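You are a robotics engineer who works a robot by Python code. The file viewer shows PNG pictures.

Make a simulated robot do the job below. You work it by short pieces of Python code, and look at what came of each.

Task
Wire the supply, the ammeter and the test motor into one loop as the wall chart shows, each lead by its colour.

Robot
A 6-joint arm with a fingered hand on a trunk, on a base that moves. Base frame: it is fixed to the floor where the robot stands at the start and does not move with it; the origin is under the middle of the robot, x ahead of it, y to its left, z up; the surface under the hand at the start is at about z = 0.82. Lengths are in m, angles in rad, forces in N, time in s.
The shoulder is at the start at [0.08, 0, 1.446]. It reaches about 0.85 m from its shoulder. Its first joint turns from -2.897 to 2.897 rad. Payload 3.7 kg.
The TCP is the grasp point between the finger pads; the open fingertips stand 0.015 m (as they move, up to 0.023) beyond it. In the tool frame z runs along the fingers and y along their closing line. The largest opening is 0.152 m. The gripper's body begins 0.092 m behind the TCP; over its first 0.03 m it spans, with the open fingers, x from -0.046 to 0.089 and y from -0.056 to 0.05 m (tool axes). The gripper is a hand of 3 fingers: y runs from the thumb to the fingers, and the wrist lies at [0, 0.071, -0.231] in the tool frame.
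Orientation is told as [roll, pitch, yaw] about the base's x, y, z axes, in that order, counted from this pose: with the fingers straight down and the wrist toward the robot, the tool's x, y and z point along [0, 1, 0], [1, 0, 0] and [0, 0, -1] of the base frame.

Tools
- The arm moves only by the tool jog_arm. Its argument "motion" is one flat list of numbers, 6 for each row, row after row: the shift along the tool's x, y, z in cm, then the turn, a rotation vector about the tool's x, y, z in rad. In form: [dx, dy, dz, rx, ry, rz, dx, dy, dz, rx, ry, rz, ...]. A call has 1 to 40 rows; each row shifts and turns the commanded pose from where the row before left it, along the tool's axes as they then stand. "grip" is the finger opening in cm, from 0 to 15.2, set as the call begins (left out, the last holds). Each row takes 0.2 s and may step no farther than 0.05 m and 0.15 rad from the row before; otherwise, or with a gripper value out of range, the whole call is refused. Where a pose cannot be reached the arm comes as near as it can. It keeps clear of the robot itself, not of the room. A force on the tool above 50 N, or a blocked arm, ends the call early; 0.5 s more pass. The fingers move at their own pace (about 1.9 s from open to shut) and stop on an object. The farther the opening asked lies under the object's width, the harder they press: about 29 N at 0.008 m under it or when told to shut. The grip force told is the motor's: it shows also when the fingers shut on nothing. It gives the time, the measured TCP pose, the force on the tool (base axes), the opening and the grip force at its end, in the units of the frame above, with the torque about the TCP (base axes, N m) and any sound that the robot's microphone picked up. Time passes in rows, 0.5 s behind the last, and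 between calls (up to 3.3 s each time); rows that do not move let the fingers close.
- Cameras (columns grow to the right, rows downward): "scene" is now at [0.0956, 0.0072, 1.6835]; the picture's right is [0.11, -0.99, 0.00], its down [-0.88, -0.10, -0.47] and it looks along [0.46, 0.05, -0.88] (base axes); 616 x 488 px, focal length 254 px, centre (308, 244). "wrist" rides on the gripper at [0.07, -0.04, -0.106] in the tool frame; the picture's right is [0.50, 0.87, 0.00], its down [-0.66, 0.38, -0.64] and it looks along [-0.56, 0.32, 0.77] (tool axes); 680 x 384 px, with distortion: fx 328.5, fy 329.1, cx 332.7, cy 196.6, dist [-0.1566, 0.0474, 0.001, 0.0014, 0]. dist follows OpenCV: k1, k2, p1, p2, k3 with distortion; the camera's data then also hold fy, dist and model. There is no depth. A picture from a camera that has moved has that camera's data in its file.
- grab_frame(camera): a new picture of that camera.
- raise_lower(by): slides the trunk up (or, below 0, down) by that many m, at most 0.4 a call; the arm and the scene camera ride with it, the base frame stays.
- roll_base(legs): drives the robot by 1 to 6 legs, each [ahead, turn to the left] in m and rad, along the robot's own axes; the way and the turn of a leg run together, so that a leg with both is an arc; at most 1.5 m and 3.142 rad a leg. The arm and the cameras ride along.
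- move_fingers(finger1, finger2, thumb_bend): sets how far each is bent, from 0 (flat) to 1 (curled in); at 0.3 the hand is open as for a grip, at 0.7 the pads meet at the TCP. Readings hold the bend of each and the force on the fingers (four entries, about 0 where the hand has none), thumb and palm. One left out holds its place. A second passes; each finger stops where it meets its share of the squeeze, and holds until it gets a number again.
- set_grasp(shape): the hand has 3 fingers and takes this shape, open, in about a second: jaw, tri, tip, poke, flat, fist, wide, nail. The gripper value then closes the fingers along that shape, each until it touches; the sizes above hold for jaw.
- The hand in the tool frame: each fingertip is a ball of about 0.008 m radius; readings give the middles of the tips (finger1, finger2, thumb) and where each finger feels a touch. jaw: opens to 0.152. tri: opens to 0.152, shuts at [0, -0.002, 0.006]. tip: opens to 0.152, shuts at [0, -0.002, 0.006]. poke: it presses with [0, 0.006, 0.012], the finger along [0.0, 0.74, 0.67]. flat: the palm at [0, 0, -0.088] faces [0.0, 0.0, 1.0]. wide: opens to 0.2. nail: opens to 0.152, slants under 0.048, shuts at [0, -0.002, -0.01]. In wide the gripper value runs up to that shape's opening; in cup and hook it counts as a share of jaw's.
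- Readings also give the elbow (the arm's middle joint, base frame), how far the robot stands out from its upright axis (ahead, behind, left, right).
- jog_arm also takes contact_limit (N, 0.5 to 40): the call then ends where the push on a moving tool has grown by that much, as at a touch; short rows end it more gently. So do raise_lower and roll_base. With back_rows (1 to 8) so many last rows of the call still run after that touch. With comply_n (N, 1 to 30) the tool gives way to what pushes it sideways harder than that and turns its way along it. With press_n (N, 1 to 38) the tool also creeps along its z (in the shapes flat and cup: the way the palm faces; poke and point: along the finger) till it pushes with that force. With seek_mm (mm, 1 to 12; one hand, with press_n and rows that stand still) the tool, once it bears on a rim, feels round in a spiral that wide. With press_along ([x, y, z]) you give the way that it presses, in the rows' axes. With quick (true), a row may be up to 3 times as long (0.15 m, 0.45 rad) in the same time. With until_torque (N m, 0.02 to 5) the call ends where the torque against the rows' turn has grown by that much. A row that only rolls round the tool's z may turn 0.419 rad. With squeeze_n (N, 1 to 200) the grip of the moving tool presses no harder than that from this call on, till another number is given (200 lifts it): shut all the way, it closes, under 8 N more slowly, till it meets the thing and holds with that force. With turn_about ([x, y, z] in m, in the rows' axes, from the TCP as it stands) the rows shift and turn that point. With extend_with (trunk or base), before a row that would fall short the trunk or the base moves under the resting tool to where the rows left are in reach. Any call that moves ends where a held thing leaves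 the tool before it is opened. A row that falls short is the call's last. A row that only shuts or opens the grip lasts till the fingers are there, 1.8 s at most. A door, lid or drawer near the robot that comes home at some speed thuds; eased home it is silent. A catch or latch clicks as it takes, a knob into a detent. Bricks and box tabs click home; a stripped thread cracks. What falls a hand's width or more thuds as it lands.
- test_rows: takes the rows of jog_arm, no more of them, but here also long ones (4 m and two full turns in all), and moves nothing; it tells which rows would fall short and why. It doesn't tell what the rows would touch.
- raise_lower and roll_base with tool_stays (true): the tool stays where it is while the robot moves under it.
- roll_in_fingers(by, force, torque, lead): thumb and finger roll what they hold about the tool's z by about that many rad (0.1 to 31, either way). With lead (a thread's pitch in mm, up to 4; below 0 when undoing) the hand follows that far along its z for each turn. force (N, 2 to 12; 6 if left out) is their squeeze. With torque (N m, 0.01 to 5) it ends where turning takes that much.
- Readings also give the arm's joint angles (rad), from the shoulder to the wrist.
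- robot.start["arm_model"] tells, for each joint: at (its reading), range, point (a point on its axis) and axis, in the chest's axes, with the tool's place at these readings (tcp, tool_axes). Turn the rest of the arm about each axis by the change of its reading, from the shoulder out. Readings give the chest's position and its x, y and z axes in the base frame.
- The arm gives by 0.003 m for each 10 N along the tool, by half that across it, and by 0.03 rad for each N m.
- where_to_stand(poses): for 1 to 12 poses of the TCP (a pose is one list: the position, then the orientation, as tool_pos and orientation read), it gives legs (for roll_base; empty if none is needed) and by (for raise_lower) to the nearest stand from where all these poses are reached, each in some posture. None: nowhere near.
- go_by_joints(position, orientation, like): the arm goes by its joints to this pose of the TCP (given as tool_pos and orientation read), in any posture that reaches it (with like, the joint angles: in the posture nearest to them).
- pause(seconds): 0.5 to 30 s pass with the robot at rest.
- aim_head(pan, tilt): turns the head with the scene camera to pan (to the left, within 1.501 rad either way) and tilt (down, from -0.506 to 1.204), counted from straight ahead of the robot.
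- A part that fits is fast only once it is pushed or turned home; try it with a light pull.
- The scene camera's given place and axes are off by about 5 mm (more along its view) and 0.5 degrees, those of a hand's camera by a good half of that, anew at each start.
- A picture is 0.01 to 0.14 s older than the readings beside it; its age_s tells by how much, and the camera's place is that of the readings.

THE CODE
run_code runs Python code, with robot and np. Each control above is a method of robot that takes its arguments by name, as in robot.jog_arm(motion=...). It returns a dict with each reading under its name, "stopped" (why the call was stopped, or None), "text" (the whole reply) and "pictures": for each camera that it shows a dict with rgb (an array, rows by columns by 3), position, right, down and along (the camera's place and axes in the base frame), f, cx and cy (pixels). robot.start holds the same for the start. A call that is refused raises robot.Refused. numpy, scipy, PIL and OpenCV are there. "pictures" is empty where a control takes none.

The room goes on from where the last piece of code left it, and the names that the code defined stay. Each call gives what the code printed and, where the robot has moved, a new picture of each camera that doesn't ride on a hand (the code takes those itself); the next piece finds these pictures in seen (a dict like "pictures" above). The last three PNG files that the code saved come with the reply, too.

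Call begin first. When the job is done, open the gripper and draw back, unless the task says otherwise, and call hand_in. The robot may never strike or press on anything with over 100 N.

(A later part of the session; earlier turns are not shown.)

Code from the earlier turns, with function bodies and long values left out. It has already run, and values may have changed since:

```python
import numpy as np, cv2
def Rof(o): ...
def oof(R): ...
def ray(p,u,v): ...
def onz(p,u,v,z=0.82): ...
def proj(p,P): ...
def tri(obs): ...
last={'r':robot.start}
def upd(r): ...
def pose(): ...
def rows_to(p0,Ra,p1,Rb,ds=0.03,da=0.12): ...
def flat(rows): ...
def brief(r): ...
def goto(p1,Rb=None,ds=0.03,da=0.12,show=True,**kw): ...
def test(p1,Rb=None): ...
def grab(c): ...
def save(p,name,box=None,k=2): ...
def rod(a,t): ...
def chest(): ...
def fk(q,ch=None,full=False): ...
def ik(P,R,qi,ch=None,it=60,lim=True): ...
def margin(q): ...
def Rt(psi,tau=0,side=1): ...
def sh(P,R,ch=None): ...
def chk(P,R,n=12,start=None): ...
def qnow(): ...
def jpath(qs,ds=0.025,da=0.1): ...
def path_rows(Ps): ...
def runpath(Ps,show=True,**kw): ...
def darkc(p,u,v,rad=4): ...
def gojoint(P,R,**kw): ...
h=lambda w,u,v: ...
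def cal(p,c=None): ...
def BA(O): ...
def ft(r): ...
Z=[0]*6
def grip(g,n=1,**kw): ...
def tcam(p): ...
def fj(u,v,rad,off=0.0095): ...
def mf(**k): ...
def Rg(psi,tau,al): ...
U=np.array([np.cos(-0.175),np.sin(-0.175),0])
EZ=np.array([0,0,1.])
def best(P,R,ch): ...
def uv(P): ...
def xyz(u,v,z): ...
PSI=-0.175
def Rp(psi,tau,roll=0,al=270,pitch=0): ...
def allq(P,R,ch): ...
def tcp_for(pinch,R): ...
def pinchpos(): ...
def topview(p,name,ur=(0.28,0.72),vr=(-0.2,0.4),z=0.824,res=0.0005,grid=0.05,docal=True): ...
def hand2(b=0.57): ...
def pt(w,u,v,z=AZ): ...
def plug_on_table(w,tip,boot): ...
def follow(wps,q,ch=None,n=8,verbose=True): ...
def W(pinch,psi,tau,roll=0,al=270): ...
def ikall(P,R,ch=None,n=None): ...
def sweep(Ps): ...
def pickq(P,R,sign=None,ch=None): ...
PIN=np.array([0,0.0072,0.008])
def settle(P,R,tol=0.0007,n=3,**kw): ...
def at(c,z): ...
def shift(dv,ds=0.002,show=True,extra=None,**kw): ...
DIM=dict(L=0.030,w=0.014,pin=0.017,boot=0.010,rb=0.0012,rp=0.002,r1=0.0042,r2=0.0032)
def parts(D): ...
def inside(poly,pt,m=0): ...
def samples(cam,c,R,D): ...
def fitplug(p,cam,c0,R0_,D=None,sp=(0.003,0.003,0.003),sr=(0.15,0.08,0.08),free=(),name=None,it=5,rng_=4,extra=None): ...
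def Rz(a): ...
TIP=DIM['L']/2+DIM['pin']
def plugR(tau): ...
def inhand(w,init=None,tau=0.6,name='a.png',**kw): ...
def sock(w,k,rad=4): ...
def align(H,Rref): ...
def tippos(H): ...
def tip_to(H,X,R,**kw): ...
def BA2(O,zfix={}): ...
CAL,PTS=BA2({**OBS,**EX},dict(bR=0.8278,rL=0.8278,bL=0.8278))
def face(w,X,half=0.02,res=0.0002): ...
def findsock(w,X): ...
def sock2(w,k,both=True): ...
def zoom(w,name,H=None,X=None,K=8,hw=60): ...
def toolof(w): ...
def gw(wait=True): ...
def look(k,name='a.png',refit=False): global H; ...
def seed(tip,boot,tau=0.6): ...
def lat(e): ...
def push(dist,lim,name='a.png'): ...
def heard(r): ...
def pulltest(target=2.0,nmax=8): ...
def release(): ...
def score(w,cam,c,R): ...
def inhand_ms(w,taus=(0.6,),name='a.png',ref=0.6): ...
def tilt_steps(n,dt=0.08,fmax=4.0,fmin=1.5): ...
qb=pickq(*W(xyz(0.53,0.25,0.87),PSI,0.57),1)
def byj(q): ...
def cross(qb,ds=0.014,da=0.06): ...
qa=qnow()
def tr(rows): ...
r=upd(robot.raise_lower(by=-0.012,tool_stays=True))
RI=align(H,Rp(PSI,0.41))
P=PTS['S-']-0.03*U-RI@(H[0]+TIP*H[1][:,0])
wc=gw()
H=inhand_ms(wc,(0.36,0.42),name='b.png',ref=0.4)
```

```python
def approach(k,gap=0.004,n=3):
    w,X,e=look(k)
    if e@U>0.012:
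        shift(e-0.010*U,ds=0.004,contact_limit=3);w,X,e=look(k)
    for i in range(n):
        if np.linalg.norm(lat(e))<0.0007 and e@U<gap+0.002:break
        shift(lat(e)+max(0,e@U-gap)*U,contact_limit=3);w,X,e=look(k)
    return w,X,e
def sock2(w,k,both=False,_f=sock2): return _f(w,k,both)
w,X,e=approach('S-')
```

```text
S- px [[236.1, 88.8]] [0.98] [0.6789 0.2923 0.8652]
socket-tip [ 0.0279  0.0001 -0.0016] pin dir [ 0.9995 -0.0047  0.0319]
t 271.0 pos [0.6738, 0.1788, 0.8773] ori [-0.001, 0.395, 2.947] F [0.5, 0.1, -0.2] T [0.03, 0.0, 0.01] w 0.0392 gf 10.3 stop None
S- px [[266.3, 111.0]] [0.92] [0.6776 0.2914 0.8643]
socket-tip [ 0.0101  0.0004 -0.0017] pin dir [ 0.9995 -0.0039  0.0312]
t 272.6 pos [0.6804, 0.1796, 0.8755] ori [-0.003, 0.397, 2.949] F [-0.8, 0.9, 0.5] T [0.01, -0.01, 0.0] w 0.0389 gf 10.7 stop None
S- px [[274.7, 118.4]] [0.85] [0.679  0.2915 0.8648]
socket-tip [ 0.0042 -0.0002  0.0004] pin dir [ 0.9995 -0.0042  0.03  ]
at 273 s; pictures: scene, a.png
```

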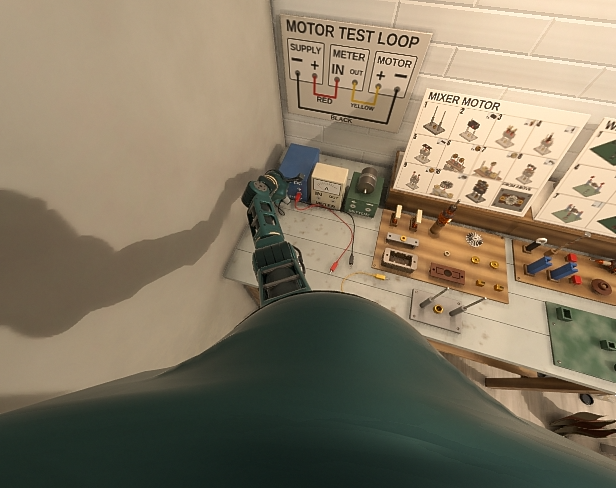

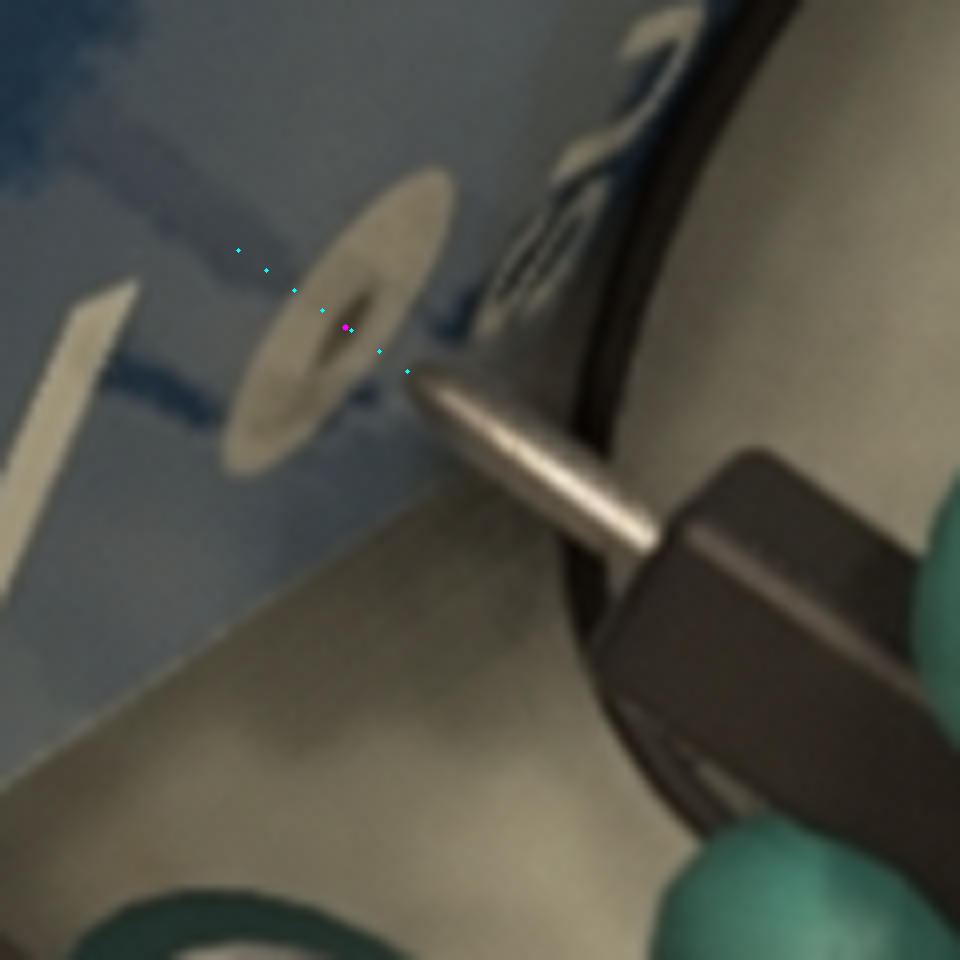

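```python
w=push(0.0135,3);print('depth',(w['tp']+w['tR']@(H[0]+TIP*H[1][:,0])-X)@U);save(w,'b.png')
```

```text
t 275.9 pos [0.6885, 0.1763, 0.8752] ori [-0.003, 0.397, 2.949] F [-0.6, -0.3, 0.5] T [0.0, -0.01, -0.01] w 0.0389 gf 10.2 stop stopped in row 11: the force on the tool changed by as much as was asked; the commanded pose now lies on the row's line, as far along as the tool got
[]
w 0.0389 bend [0.67, 0.67, 1.0] tips [[0.0124, 0.0074, 0.0069], [-0.0116, 0.0063, 0.0073], [0.0002, 0.0287, -0.0406]] ff [10.6, 10.5, 0.1, 0.0, 0.0, 0.0]
mean F [-1.0734 -0.0172  0.11  ] pinch [0.6437 0.2936 0.8649]
depth 0.00393645557681253
at 276 s; pictures: scene, a.png, b.png
```

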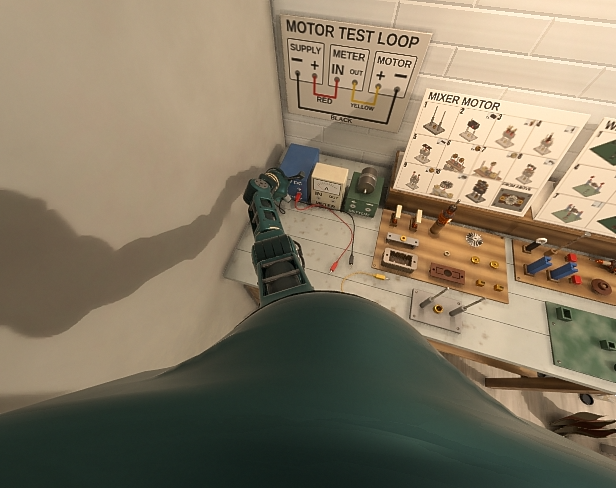

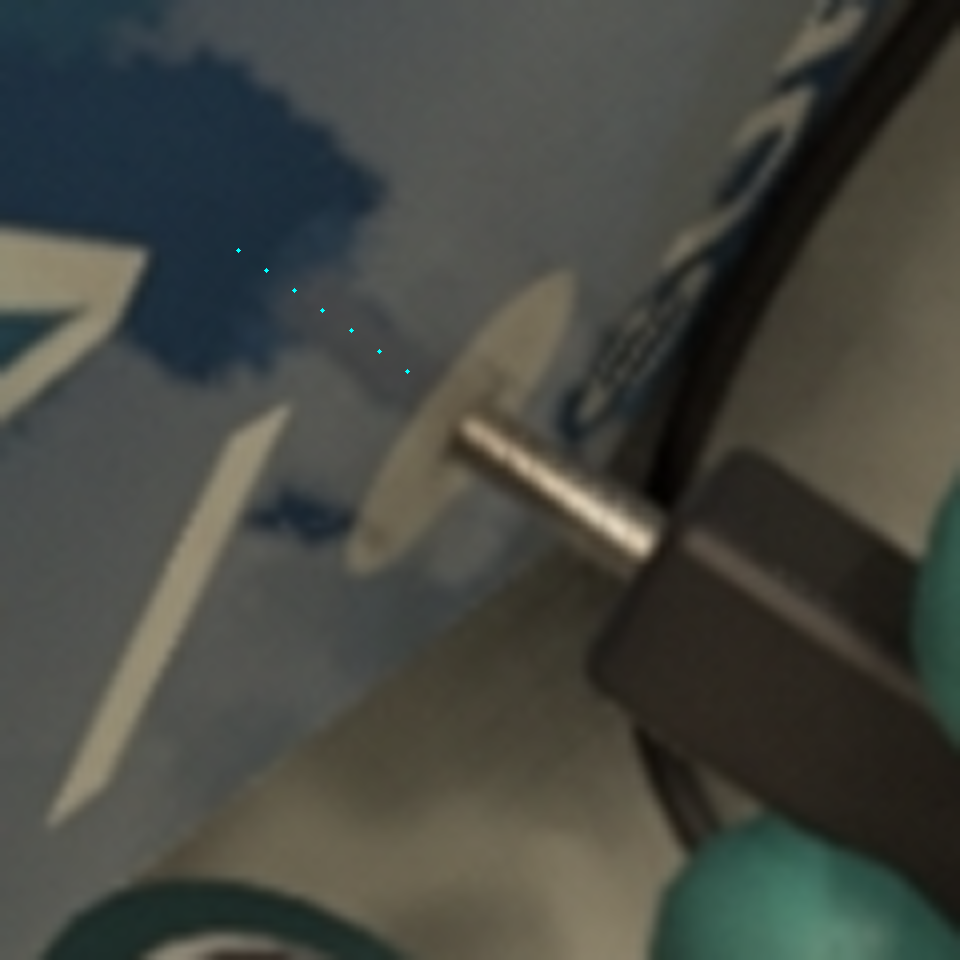

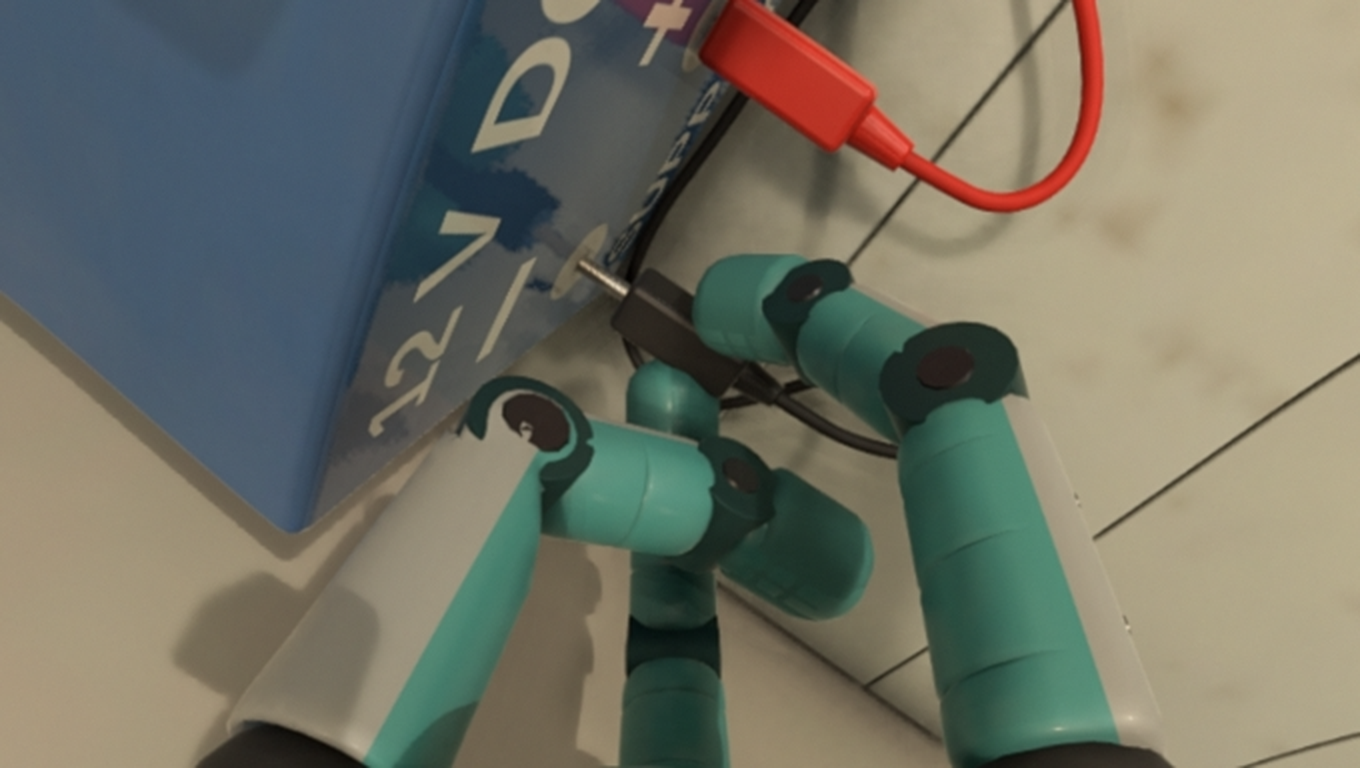

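```python
w=push(0.006,7);print('depth',(w['tp']+w['tR']@(H[0]+TIP*H[1][:,0])-X)@U)
def tilt_in(n,dt=0.06):
    for i in range(n):
        r=upd(robot.jog_arm(motion=flat([[0,0,0,dt/2,0,0]]*2+[Z,Z,Z]),turn_about=PIN.tolist()))
        p_,R_=pose();f=uv(r['mean force']);print('tau',round(float(np.arccos(-R_[2,2])),2),uv(pinchpos()),'F',f,r['finger forces'][:3],r['stopped'],heard(r))
        if r['stopped'] or 'out of reach' in r['text'] or np.abs(f[1:]).max()>6:print(r['text']);break
tilt_in(5)
w=gw();zoom(w,'a.png',H);save(w,'b.png')
```

```text
t 278.3 pos [0.689, 0.1774, 0.874] ori [-0.002, 0.391, 2.947] F [-4.2, 0.3, 1.7] T [-0.01, -0.01, -0.01] w 0.0389 gf 10.1 stop stopped in row 7: the force on the tool changed by as much as was asked; the commanded pose now lies on the row's line, as far along as the tool got
[]
w 0.0389 bend [0.67, 0.67, 1.0] tips [[0.0124, 0.0074, 0.0069], [-0.0116, 0.0063, 0.0073], [0.0002, 0.0287, -0.0406]] ff [10.8, 10.4, 0.0, 0.0, 0.0, 0.1]
mean F [-3.9755 -0.317   1.82  ] pinch [0.6441 0.2948 0.8638]
depth 0.004857073268954785
tau 0.45 [0.6442 0.2948 0.8641] F [-3.5242 -0.5723  0.98  ] [10.6, 10.2, 0.0] None []
tau 0.51 [0.6443 0.2956 0.8636] F [-4.4934 -0.3172  0.16  ] [10.7, 9.8, 0.0] None []
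tau 0.57 [0.6446 0.2955 0.8631] F [-5.0756 -0.2983  0.46  ] [10.4, 10.1, 0.0] None []
tau 0.62 [0.6452 0.2932 0.8629] F [-3.0772  0.116  -0.19  ] [10.4, 10.4, 0.0] None []
tau 0.69 [0.6434 0.2944 0.8639] F [-2.3495 -0.324  -0.25  ] [10.5, 10.1, 0.0] None []
at 285 s; pictures: scene, a.png, b.png
```

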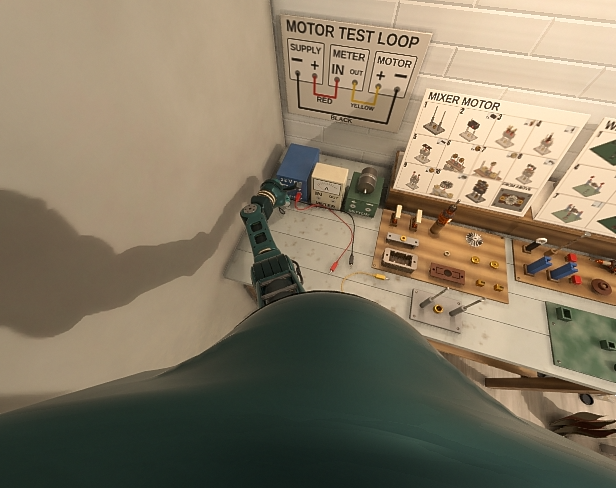

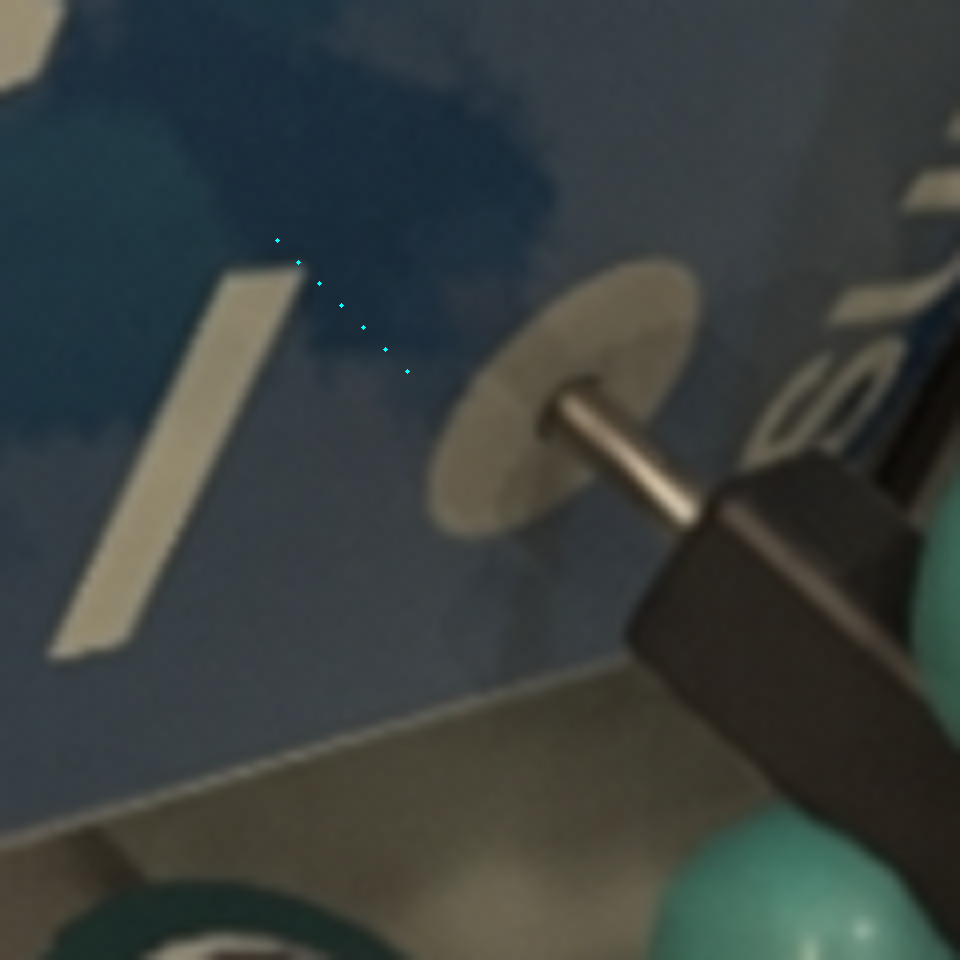

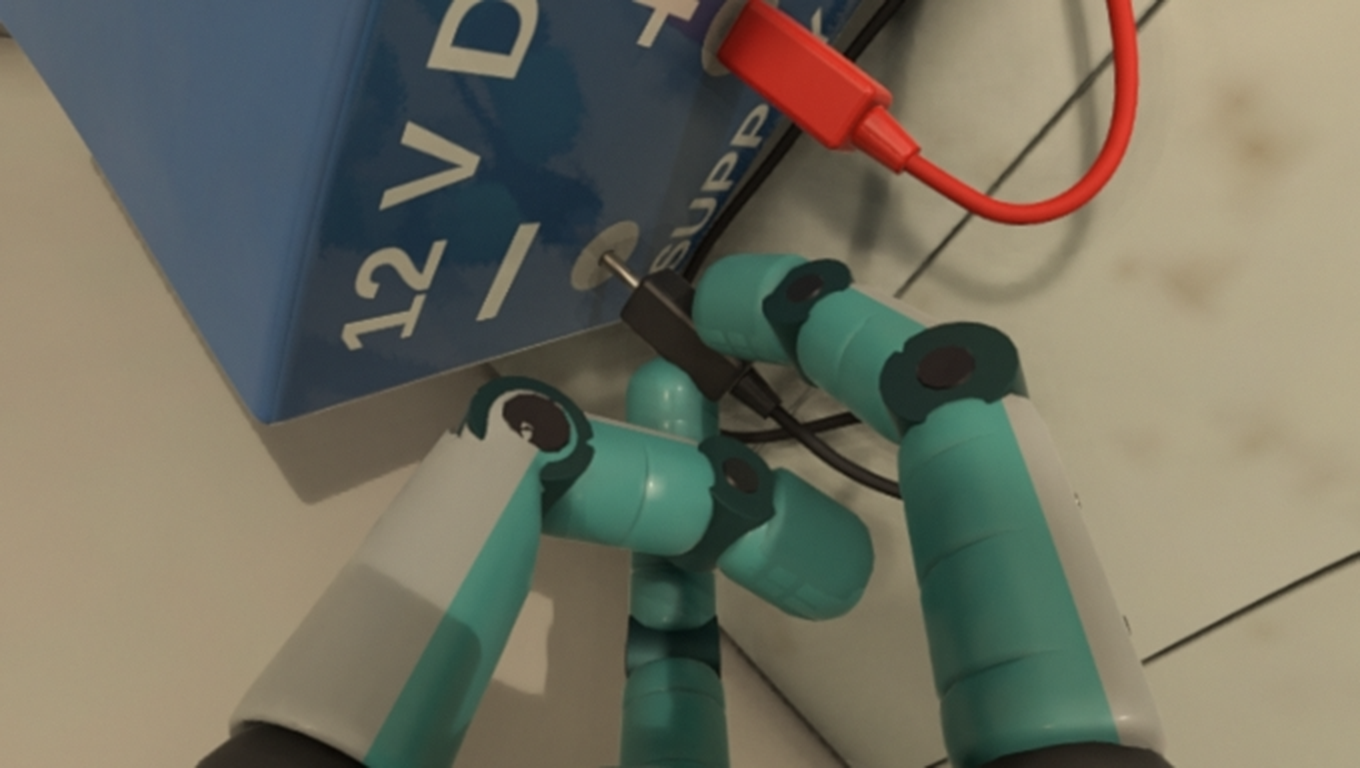

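```python
def axis_err(w,k):
    D=dict(DIM);Xs=sock_X[k]
    tcp,R_=w['tp'],w['tR'];xs=R_.T@(Xs-tcp);ut=R_.T@U
    return xs,ut
sock_X={'S-':X}
def step_push(n,st=0.0012,fmax=17,k=0.00025,stop_on_snap=True):
    snap=False
    for i in range(n):
        f=np.array(last['r'].get('mean force',[0,0,0]));fl=lat(f);fl=np.where(np.abs(fl)>0.6,fl,0)
        r=shift(st*U+np.clip(fl*k,-0.0006,0.0006),ds=0.002,extra=[Z,Z,Z],show=False);f=uv(r['mean force'])
        print('pinch',uv(pinchpos()),'F',np.round(f,1),r['finger forces'][:3],r['stopped'] or '',heard(r))
        if heard(r) and stop_on_snap:snap=True;break
        if r['stopped'] or f[0]<-fmax or r['finger forces'][2]>1.5:break
    return snap
r=shift(0.002*EZ,extra=[Z,Z,Z]);print(uv(r['mean force']))
step_push(6,fmax=9)
w=gw();zoom(w,'a.png',H)
```

```text
t 286.2 pos [0.6868, 0.1775, 0.8752] ori [-0.008, 0.686, 2.95] F [-3.0, 0.6, -0.2] T [-0.01, 0.06, -0.02] w 0.039 gf 9.9 stop None
[-3.646  -0.0556 -0.95  ]
pinch [0.6452 0.2944 0.8647] F [-4.9 -0.2 -0.8] [10.2, 10.1, 0.1]  []
pinch [0.6453 0.2947 0.8638] F [-6.8 -0.9 -0.6] [10.3, 9.7, 0.1]  []
pinch [0.6469 0.2948 0.8634] F [-9.2  0.3  0.1] [10.1, 9.9, 0.0]  []
at 290 s; pictures: scene, a.png
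```

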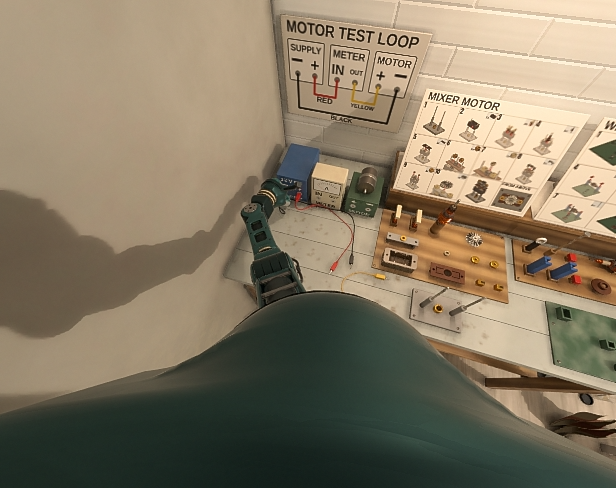

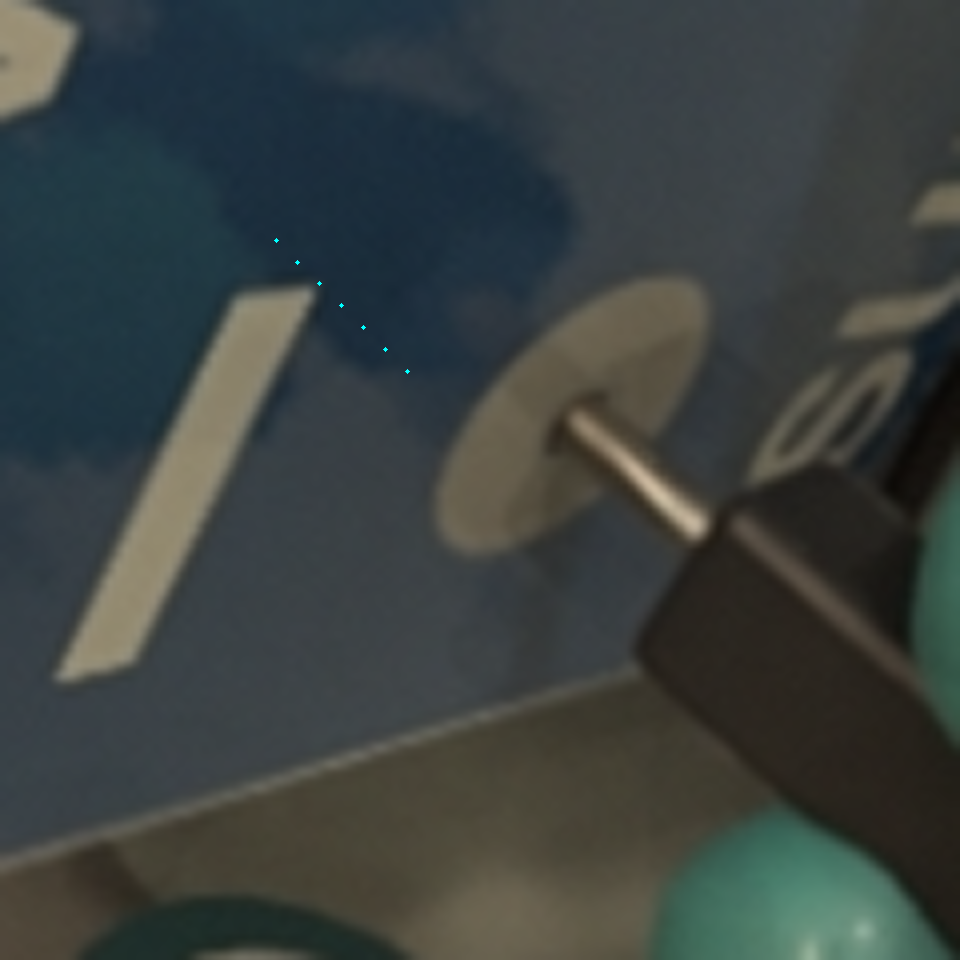

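```python
r=shift(-0.0035*U,extra=[Z,Z,Z]);print(uv(r['mean force']))
w=gw()
def fit_in(w,init,vis=0.012,name='a.png'):
    global DIM
    D0=dict(DIM);DIM=dict(D0,pin=vis)
    try:h_=inhand(w,init,name=name,it=5,rng_=3)
    finally:DIM=D0
    cw=w['tp']+w['tR']@h_[0];print('world centre',uv(cw),'dir',uv(w['tR']@h_[1][:,0]));return h_
for t0 in (0.5,0.6,0.7):
    H2=fit_in(w,(PIN+plugR(t0)@[0.005,0,-0.003],plugR(t0)),name=f'f{t0}.png')
print(uv(PTS['S-']),uv(w['tp']+w['tR']@PIN))
```

```text
t 290.6 pos [0.6875, 0.1767, 0.8748] ori [-0.009, 0.686, 2.95] F [-5.0, 0.7, 0.0] T [0.0, 0.09, 0.0] w 0.0391 gf 10.2 stop None
[-4.6053 -0.144   0.09  ]
fit n 81 rms 0.34 dx [ 0.0004  0.0001 -0.0012] dr [-0.2003  0.0684  0.0251] sd [0.0001 0.0002 0.0004 0.0607 0.024  0.0176] {}
centre [-0.0001  0.0045  0.0143] tip [-0.0006 -0.0228  0.0317] rot vs nominal (roll,pitch down,yaw left) [-0.2013 -0.0312  0.0151]
world centre [0.6531 0.292  0.8633] dir [0.9931 0.0056 0.1173]
fit n 91 rms 0.28 dx [ 0.0009 -0.0004 -0.0013] dr [-0.0917  0.0278  0.0092] sd [0.0001 0.0002 0.0004 0.041  0.0263 0.0167] {}
centre [0.0004 0.0048 0.0149] tip [ 0.0001 -0.0214  0.0339] rot vs nominal (roll,pitch down,yaw left) [-0.0917  0.0278  0.0092]
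world centre [0.6532 0.2915 0.8626] dir [ 0.9982 -0.0043  0.0598]
fit n 91 rms 0.28 dx [ 0.0013 -0.0005 -0.0006] dr [-0.095  -0.0505  0.018 ] sd [0.0001 0.0002 0.0004 0.0409 0.0203 0.0128] {}
centre [0.0005 0.0047 0.0148] tip [-0.0002 -0.0211  0.0344] rot vs nominal (roll,pitch down,yaw left) [-0.0939  0.0494  0.0228]
world centre [0.6532 0.2915 0.8627] dir [0.9993 0.0083 0.0376]
[0.679  0.2925 0.8654] [0.647  0.292  0.8664]
at 291 s; pictures: scene, f0.5.png, f0.6.png, f0.7.png
```

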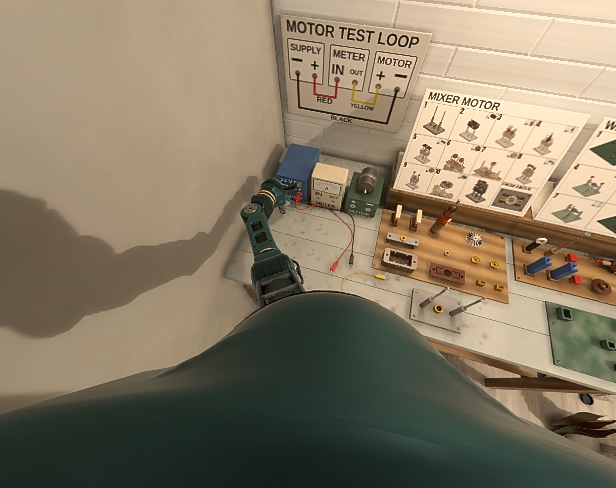

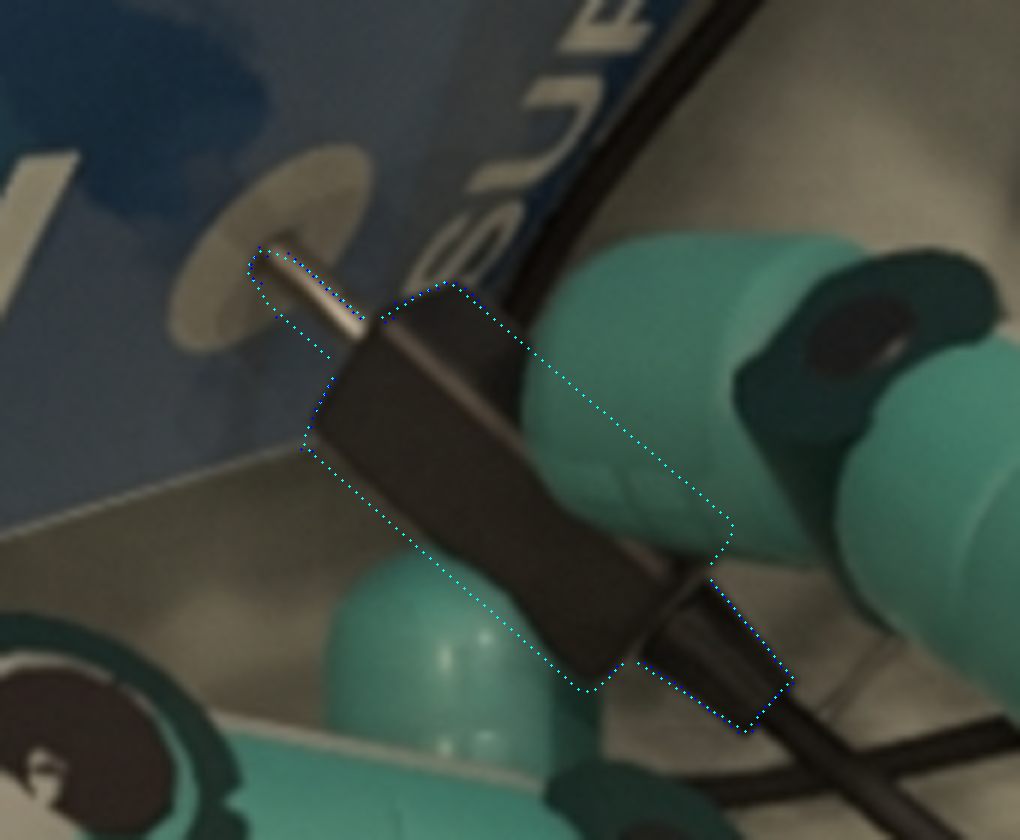

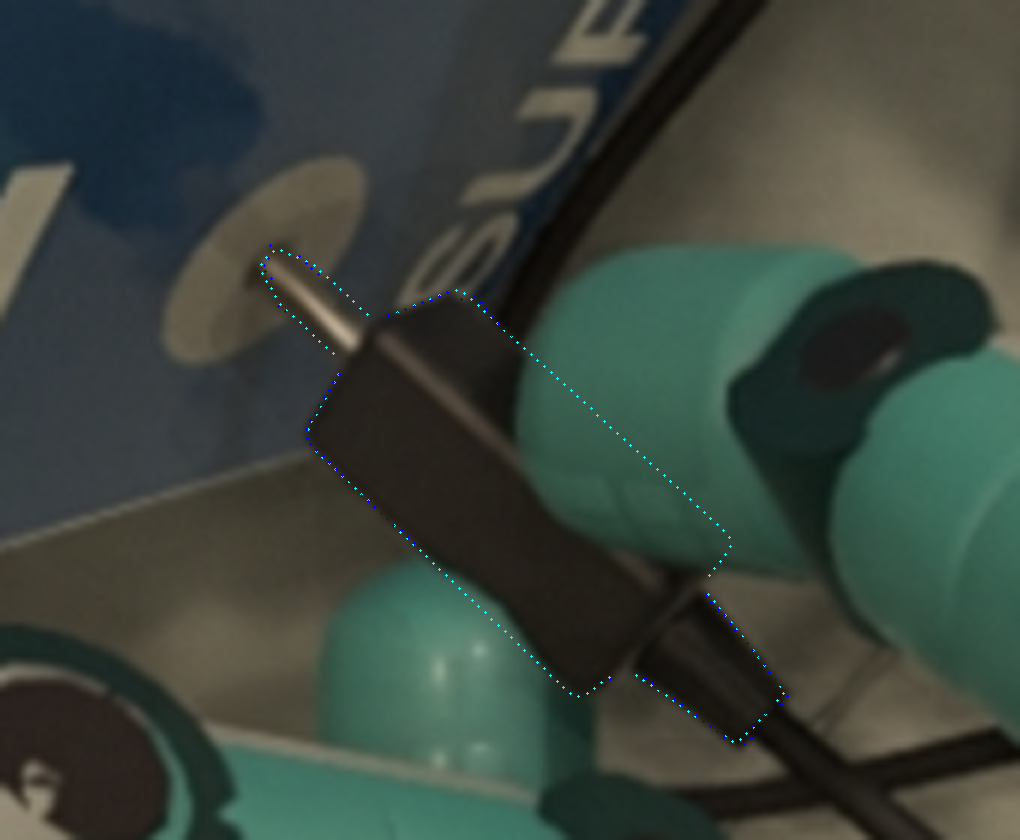

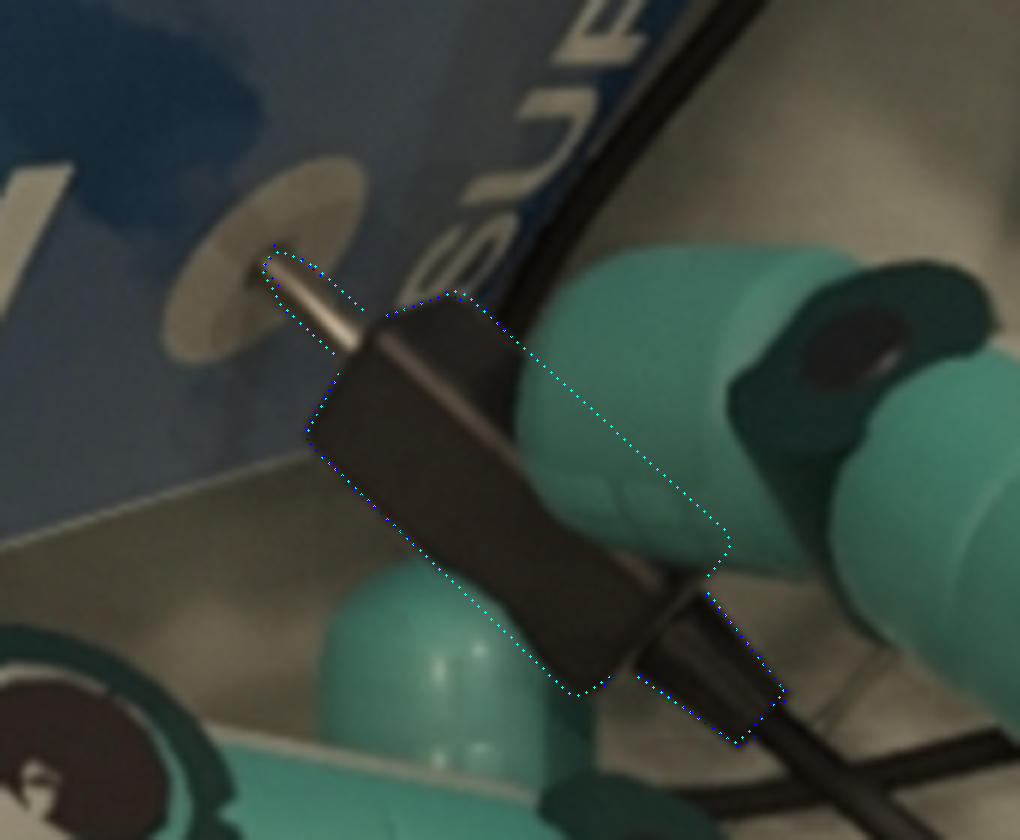

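```python
H=H2
r=shift(-0.0025*U,extra=[Z,Z,Z]);print(uv(r['mean force']))
r=upd(robot.jog_arm(motion=flat([[0,0,0,-0.03,0,0]]*2+[Z,Z,Z]),turn_about=PIN.tolist()));print(uv(r['mean force']))
r=shift(0.002*EZ,extra=[Z,Z,Z]);print(uv(r['mean force']))
w=gw();H2=fit_in(w,H,name=None)
step_push(6,fmax=7,k=0)
w=gw();H2=fit_in(w,H2,name='a.png')
```

```text
t 292.2 pos [0.6858, 0.1763, 0.8757] ori [-0.007, 0.687, 2.948] F [0.5, 0.4, 0.7] T [0.01, 0.03, -0.02] w 0.0388 gf 10.3 stop None
[0.8185 0.0229 0.04  ]
[ 1.133   0.1394 -0.21  ]
t 294.2 pos [0.6856, 0.1771, 0.8772] ori [0.002, 0.631, 2.955] F [-0.8, 0.4, -2.6] T [0.01, 0.03, -0.01] w 0.0391 gf 10.1 stop None
[ 0.157  -0.0839 -0.66  ]
fit n 89 rms 0.3 dx [ 0.0004  0.0001 -0.0001] dr [-0.0078 -0.0599 -0.0298] sd [0.0002 0.0003 0.0004 0.0439 0.0289 0.0193] {}
centre [0.0004 0.0045 0.0151] tip [ 0.0005 -0.0225  0.0331] rot vs nominal (roll,pitch down,yaw left) [-0.1018 -0.0119 -0.004 ]
world centre [0.6507 0.2928 0.8632] dir [ 0.9989 -0.0153  0.0432]
pinch [0.6432 0.2933 0.8668] F [-1.6 -0.2 -1.1] [10.1, 9.8, 0.1]  []
pinch [0.6452 0.2935 0.8659] F [-3.   0.6 -0.6] [10.0, 10.0, 0.1]  []
pinch [0.646  0.2929 0.8651] F [-4.6  0.5 -0.6] [9.8, 10.0, 0.0]  []
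pinch [0.6475 0.293  0.8658] F [-4.5  0.5 -0.3] [9.9, 10.1, 0.0]  []
pinch [0.6488 0.2933 0.8665] F [-3.2  0.2 -0.8] [9.7, 10.1, 0.0]  []
pinch [0.6498 0.2936 0.867 ] F [-3.6  0.  -0.4] [9.8, 10.1, 0.1]  []
fit n 95 rms 0.26 dx [-0.0004  0.0002 -0.0002] dr [0.111  0.0137 0.0061] sd [0.0002 0.0003 0.0004 0.0397 0.0337 0.0214] {}
centre [0.0002 0.0049 0.0151] tip [ 0.0001 -0.0218  0.0335] rot vs nominal (roll,pitch down,yaw left) [0.0092 0.0019 0.0021]
world centre [0.6572 0.2918 0.8651] dir [ 0.9996 -0.0085  0.028 ]
at 301 s; pictures: scene, a.png
```

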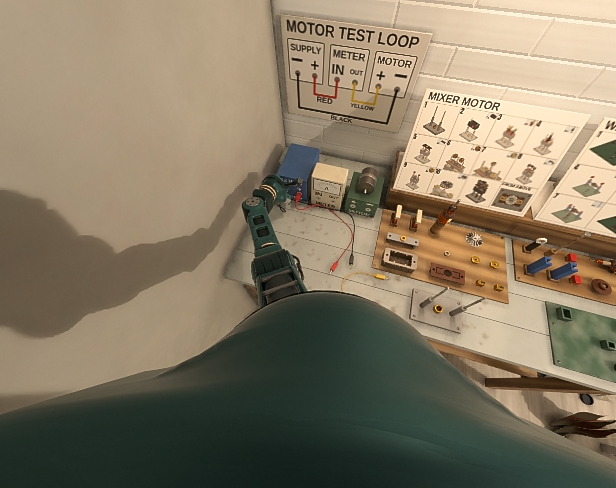

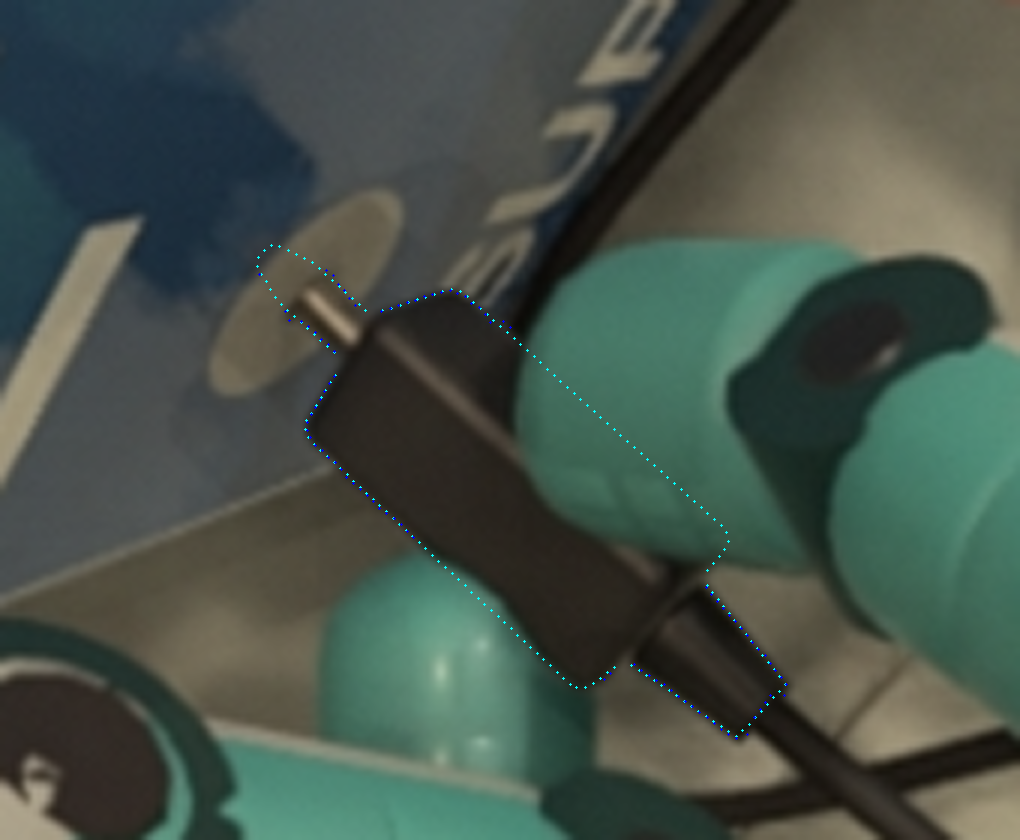

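```python
r=mf(finger1=0.85,finger2=0.85)
sn=step_push(12,st=0.0013,fmax=16,k=0.0001)
w=gw();zoom(w,'a.png',H);print(sn)
```

```text
w 0.0383 bend [0.67, 0.67, 1.0] tips [[0.0124, 0.0074, 0.0069], [-0.0116, 0.0063, 0.0073], [0.0003, 0.0294, -0.0402]] ff [11.2, 11.5, 0.1, 0.0, 0.0, 0.1]
pinch [0.6511 0.2955 0.8669] F [-5.1 -0.2  0.1] [11.8, 11.7, 0.1]  []
pinch [0.6511 0.2955 0.867 ] F [-5.4 -0.2 -0. ] [11.7, 11.6, 0.0]  []
pinch [0.6503 0.2947 0.8672] F [-7.   0.   0.4] [11.7, 11.7, 0.0]  []
pinch [0.6515 0.2946 0.8667] F [-9.6 -0.3  0.3] [12.0, 11.4, 0.1]  []
pinch [0.6518 0.2948 0.867 ] F [-10.3  -0.1   0.1] [12.0, 11.3, 0.1]  []
pinch [0.6536 0.2955 0.8671] F [-11.9  -1.3   0.9] [12.4, 10.9, 0.0]  []
pinch [0.6575 0.2943 0.867 ] F [-9.1 -0.4  0.3] [12.1, 11.5, 0.0]  ['heard: snap']
True
at 309 s; pictures: scene, a.png
```

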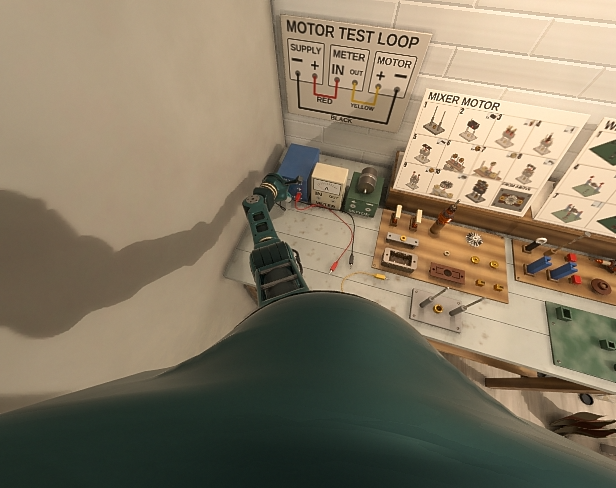

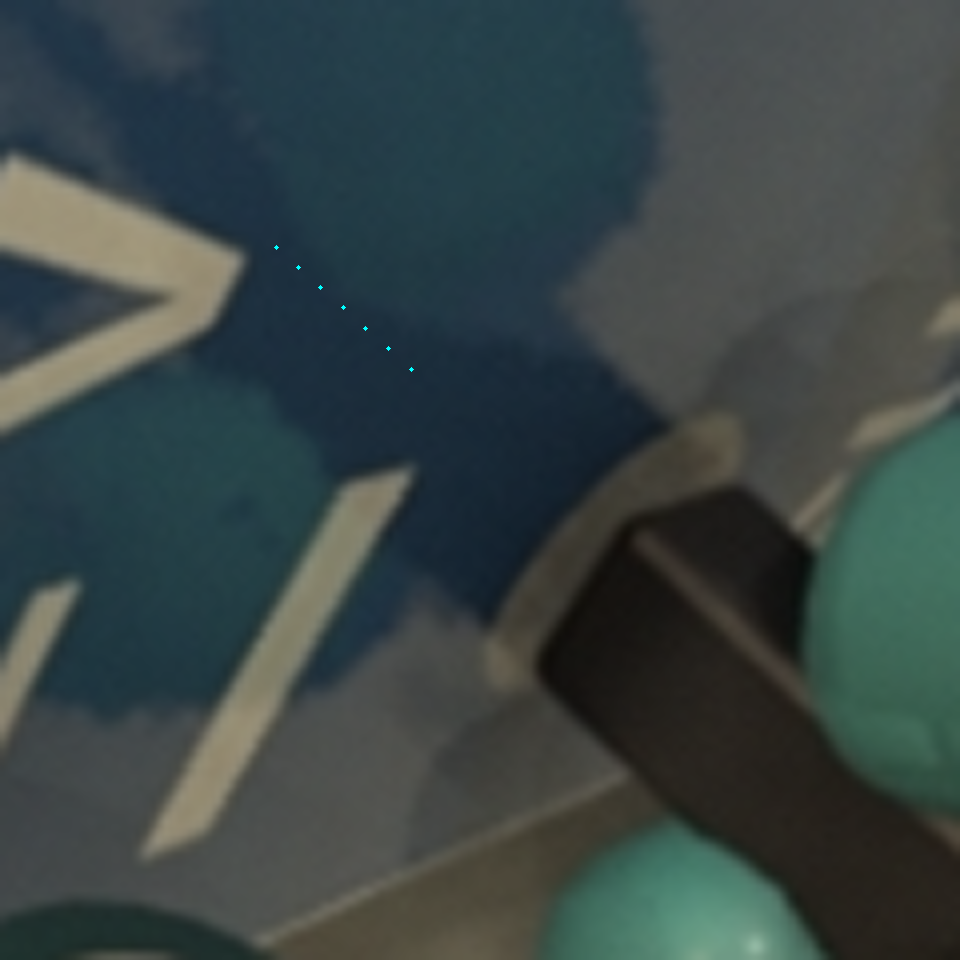

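```python
pulltest()
w=gw();zoom(w,'c.png',H,K=5)
shift(0.0015*U,extra=[Z,Z])
r=mf(finger1=0.62,finger2=0.62)
r=shift(0.03*EZ-0.012*U,ds=0.005,contact_limit=4);print(heard(r))
wps=[pose(),W(xyz(0.58,0.25,0.93),PSI,0.7)];m,_=follow(wps,qnow())
if m>0:goto(*wps[1],ds=0.015)
w=gw();save(w,'a.png')
```

```text
F [-4.5226  0.3073 -0.13  ] u 0.6572 []
F [-1.8621  0.9401 -0.6   ] u 0.6556 []
F [ 1.7731  0.4252 -0.19  ] u 0.6551 []
F [ 4.1537  1.0898 -0.11  ] u 0.6551 []
t 314.6 pos [0.6977, 0.1752, 0.877] ori [0.0, 0.631, 2.954] F [0.0, 0.8, 0.6] T [-0.01, 0.0, 0.02] w 0.039 gf 12.5 stop None
w 0.0379 bend [0.62, 0.62, 0.99] tips [[0.021, 0.0118, 0.006], [-0.0206, 0.0113, 0.0061], [-0.0002, 0.0287, -0.0396]] ff [0.0, 0.0, 0.1, 0.1, 0.1, 0.1]
t 317.3 pos [0.6852, 0.1772, 0.9078] ori [0.0, 0.631, 2.954] F [-0.1, 0.3, -0.3] T [0.0, 0.0, 0.01] w 0.0379 gf 0.0 stop None
[]
  margins [0.2] maxstep 0.09 [[-0.5, 0.6, 1.0, 1.9, 0.7, 1.4], [-0.5, 0.3, 1.5, 2.1, 0.8, 1.1]]
t 319.0 pos [0.616, 0.1453, 0.9405] ori [-0.006, 0.695, 2.956] F [1.4, -0.6, 0.0] T [-0.03, 0.04, 0.0] w 0.0379 gf 0.2 stop None
at 319 s; pictures: scene, c.png, a.png
```

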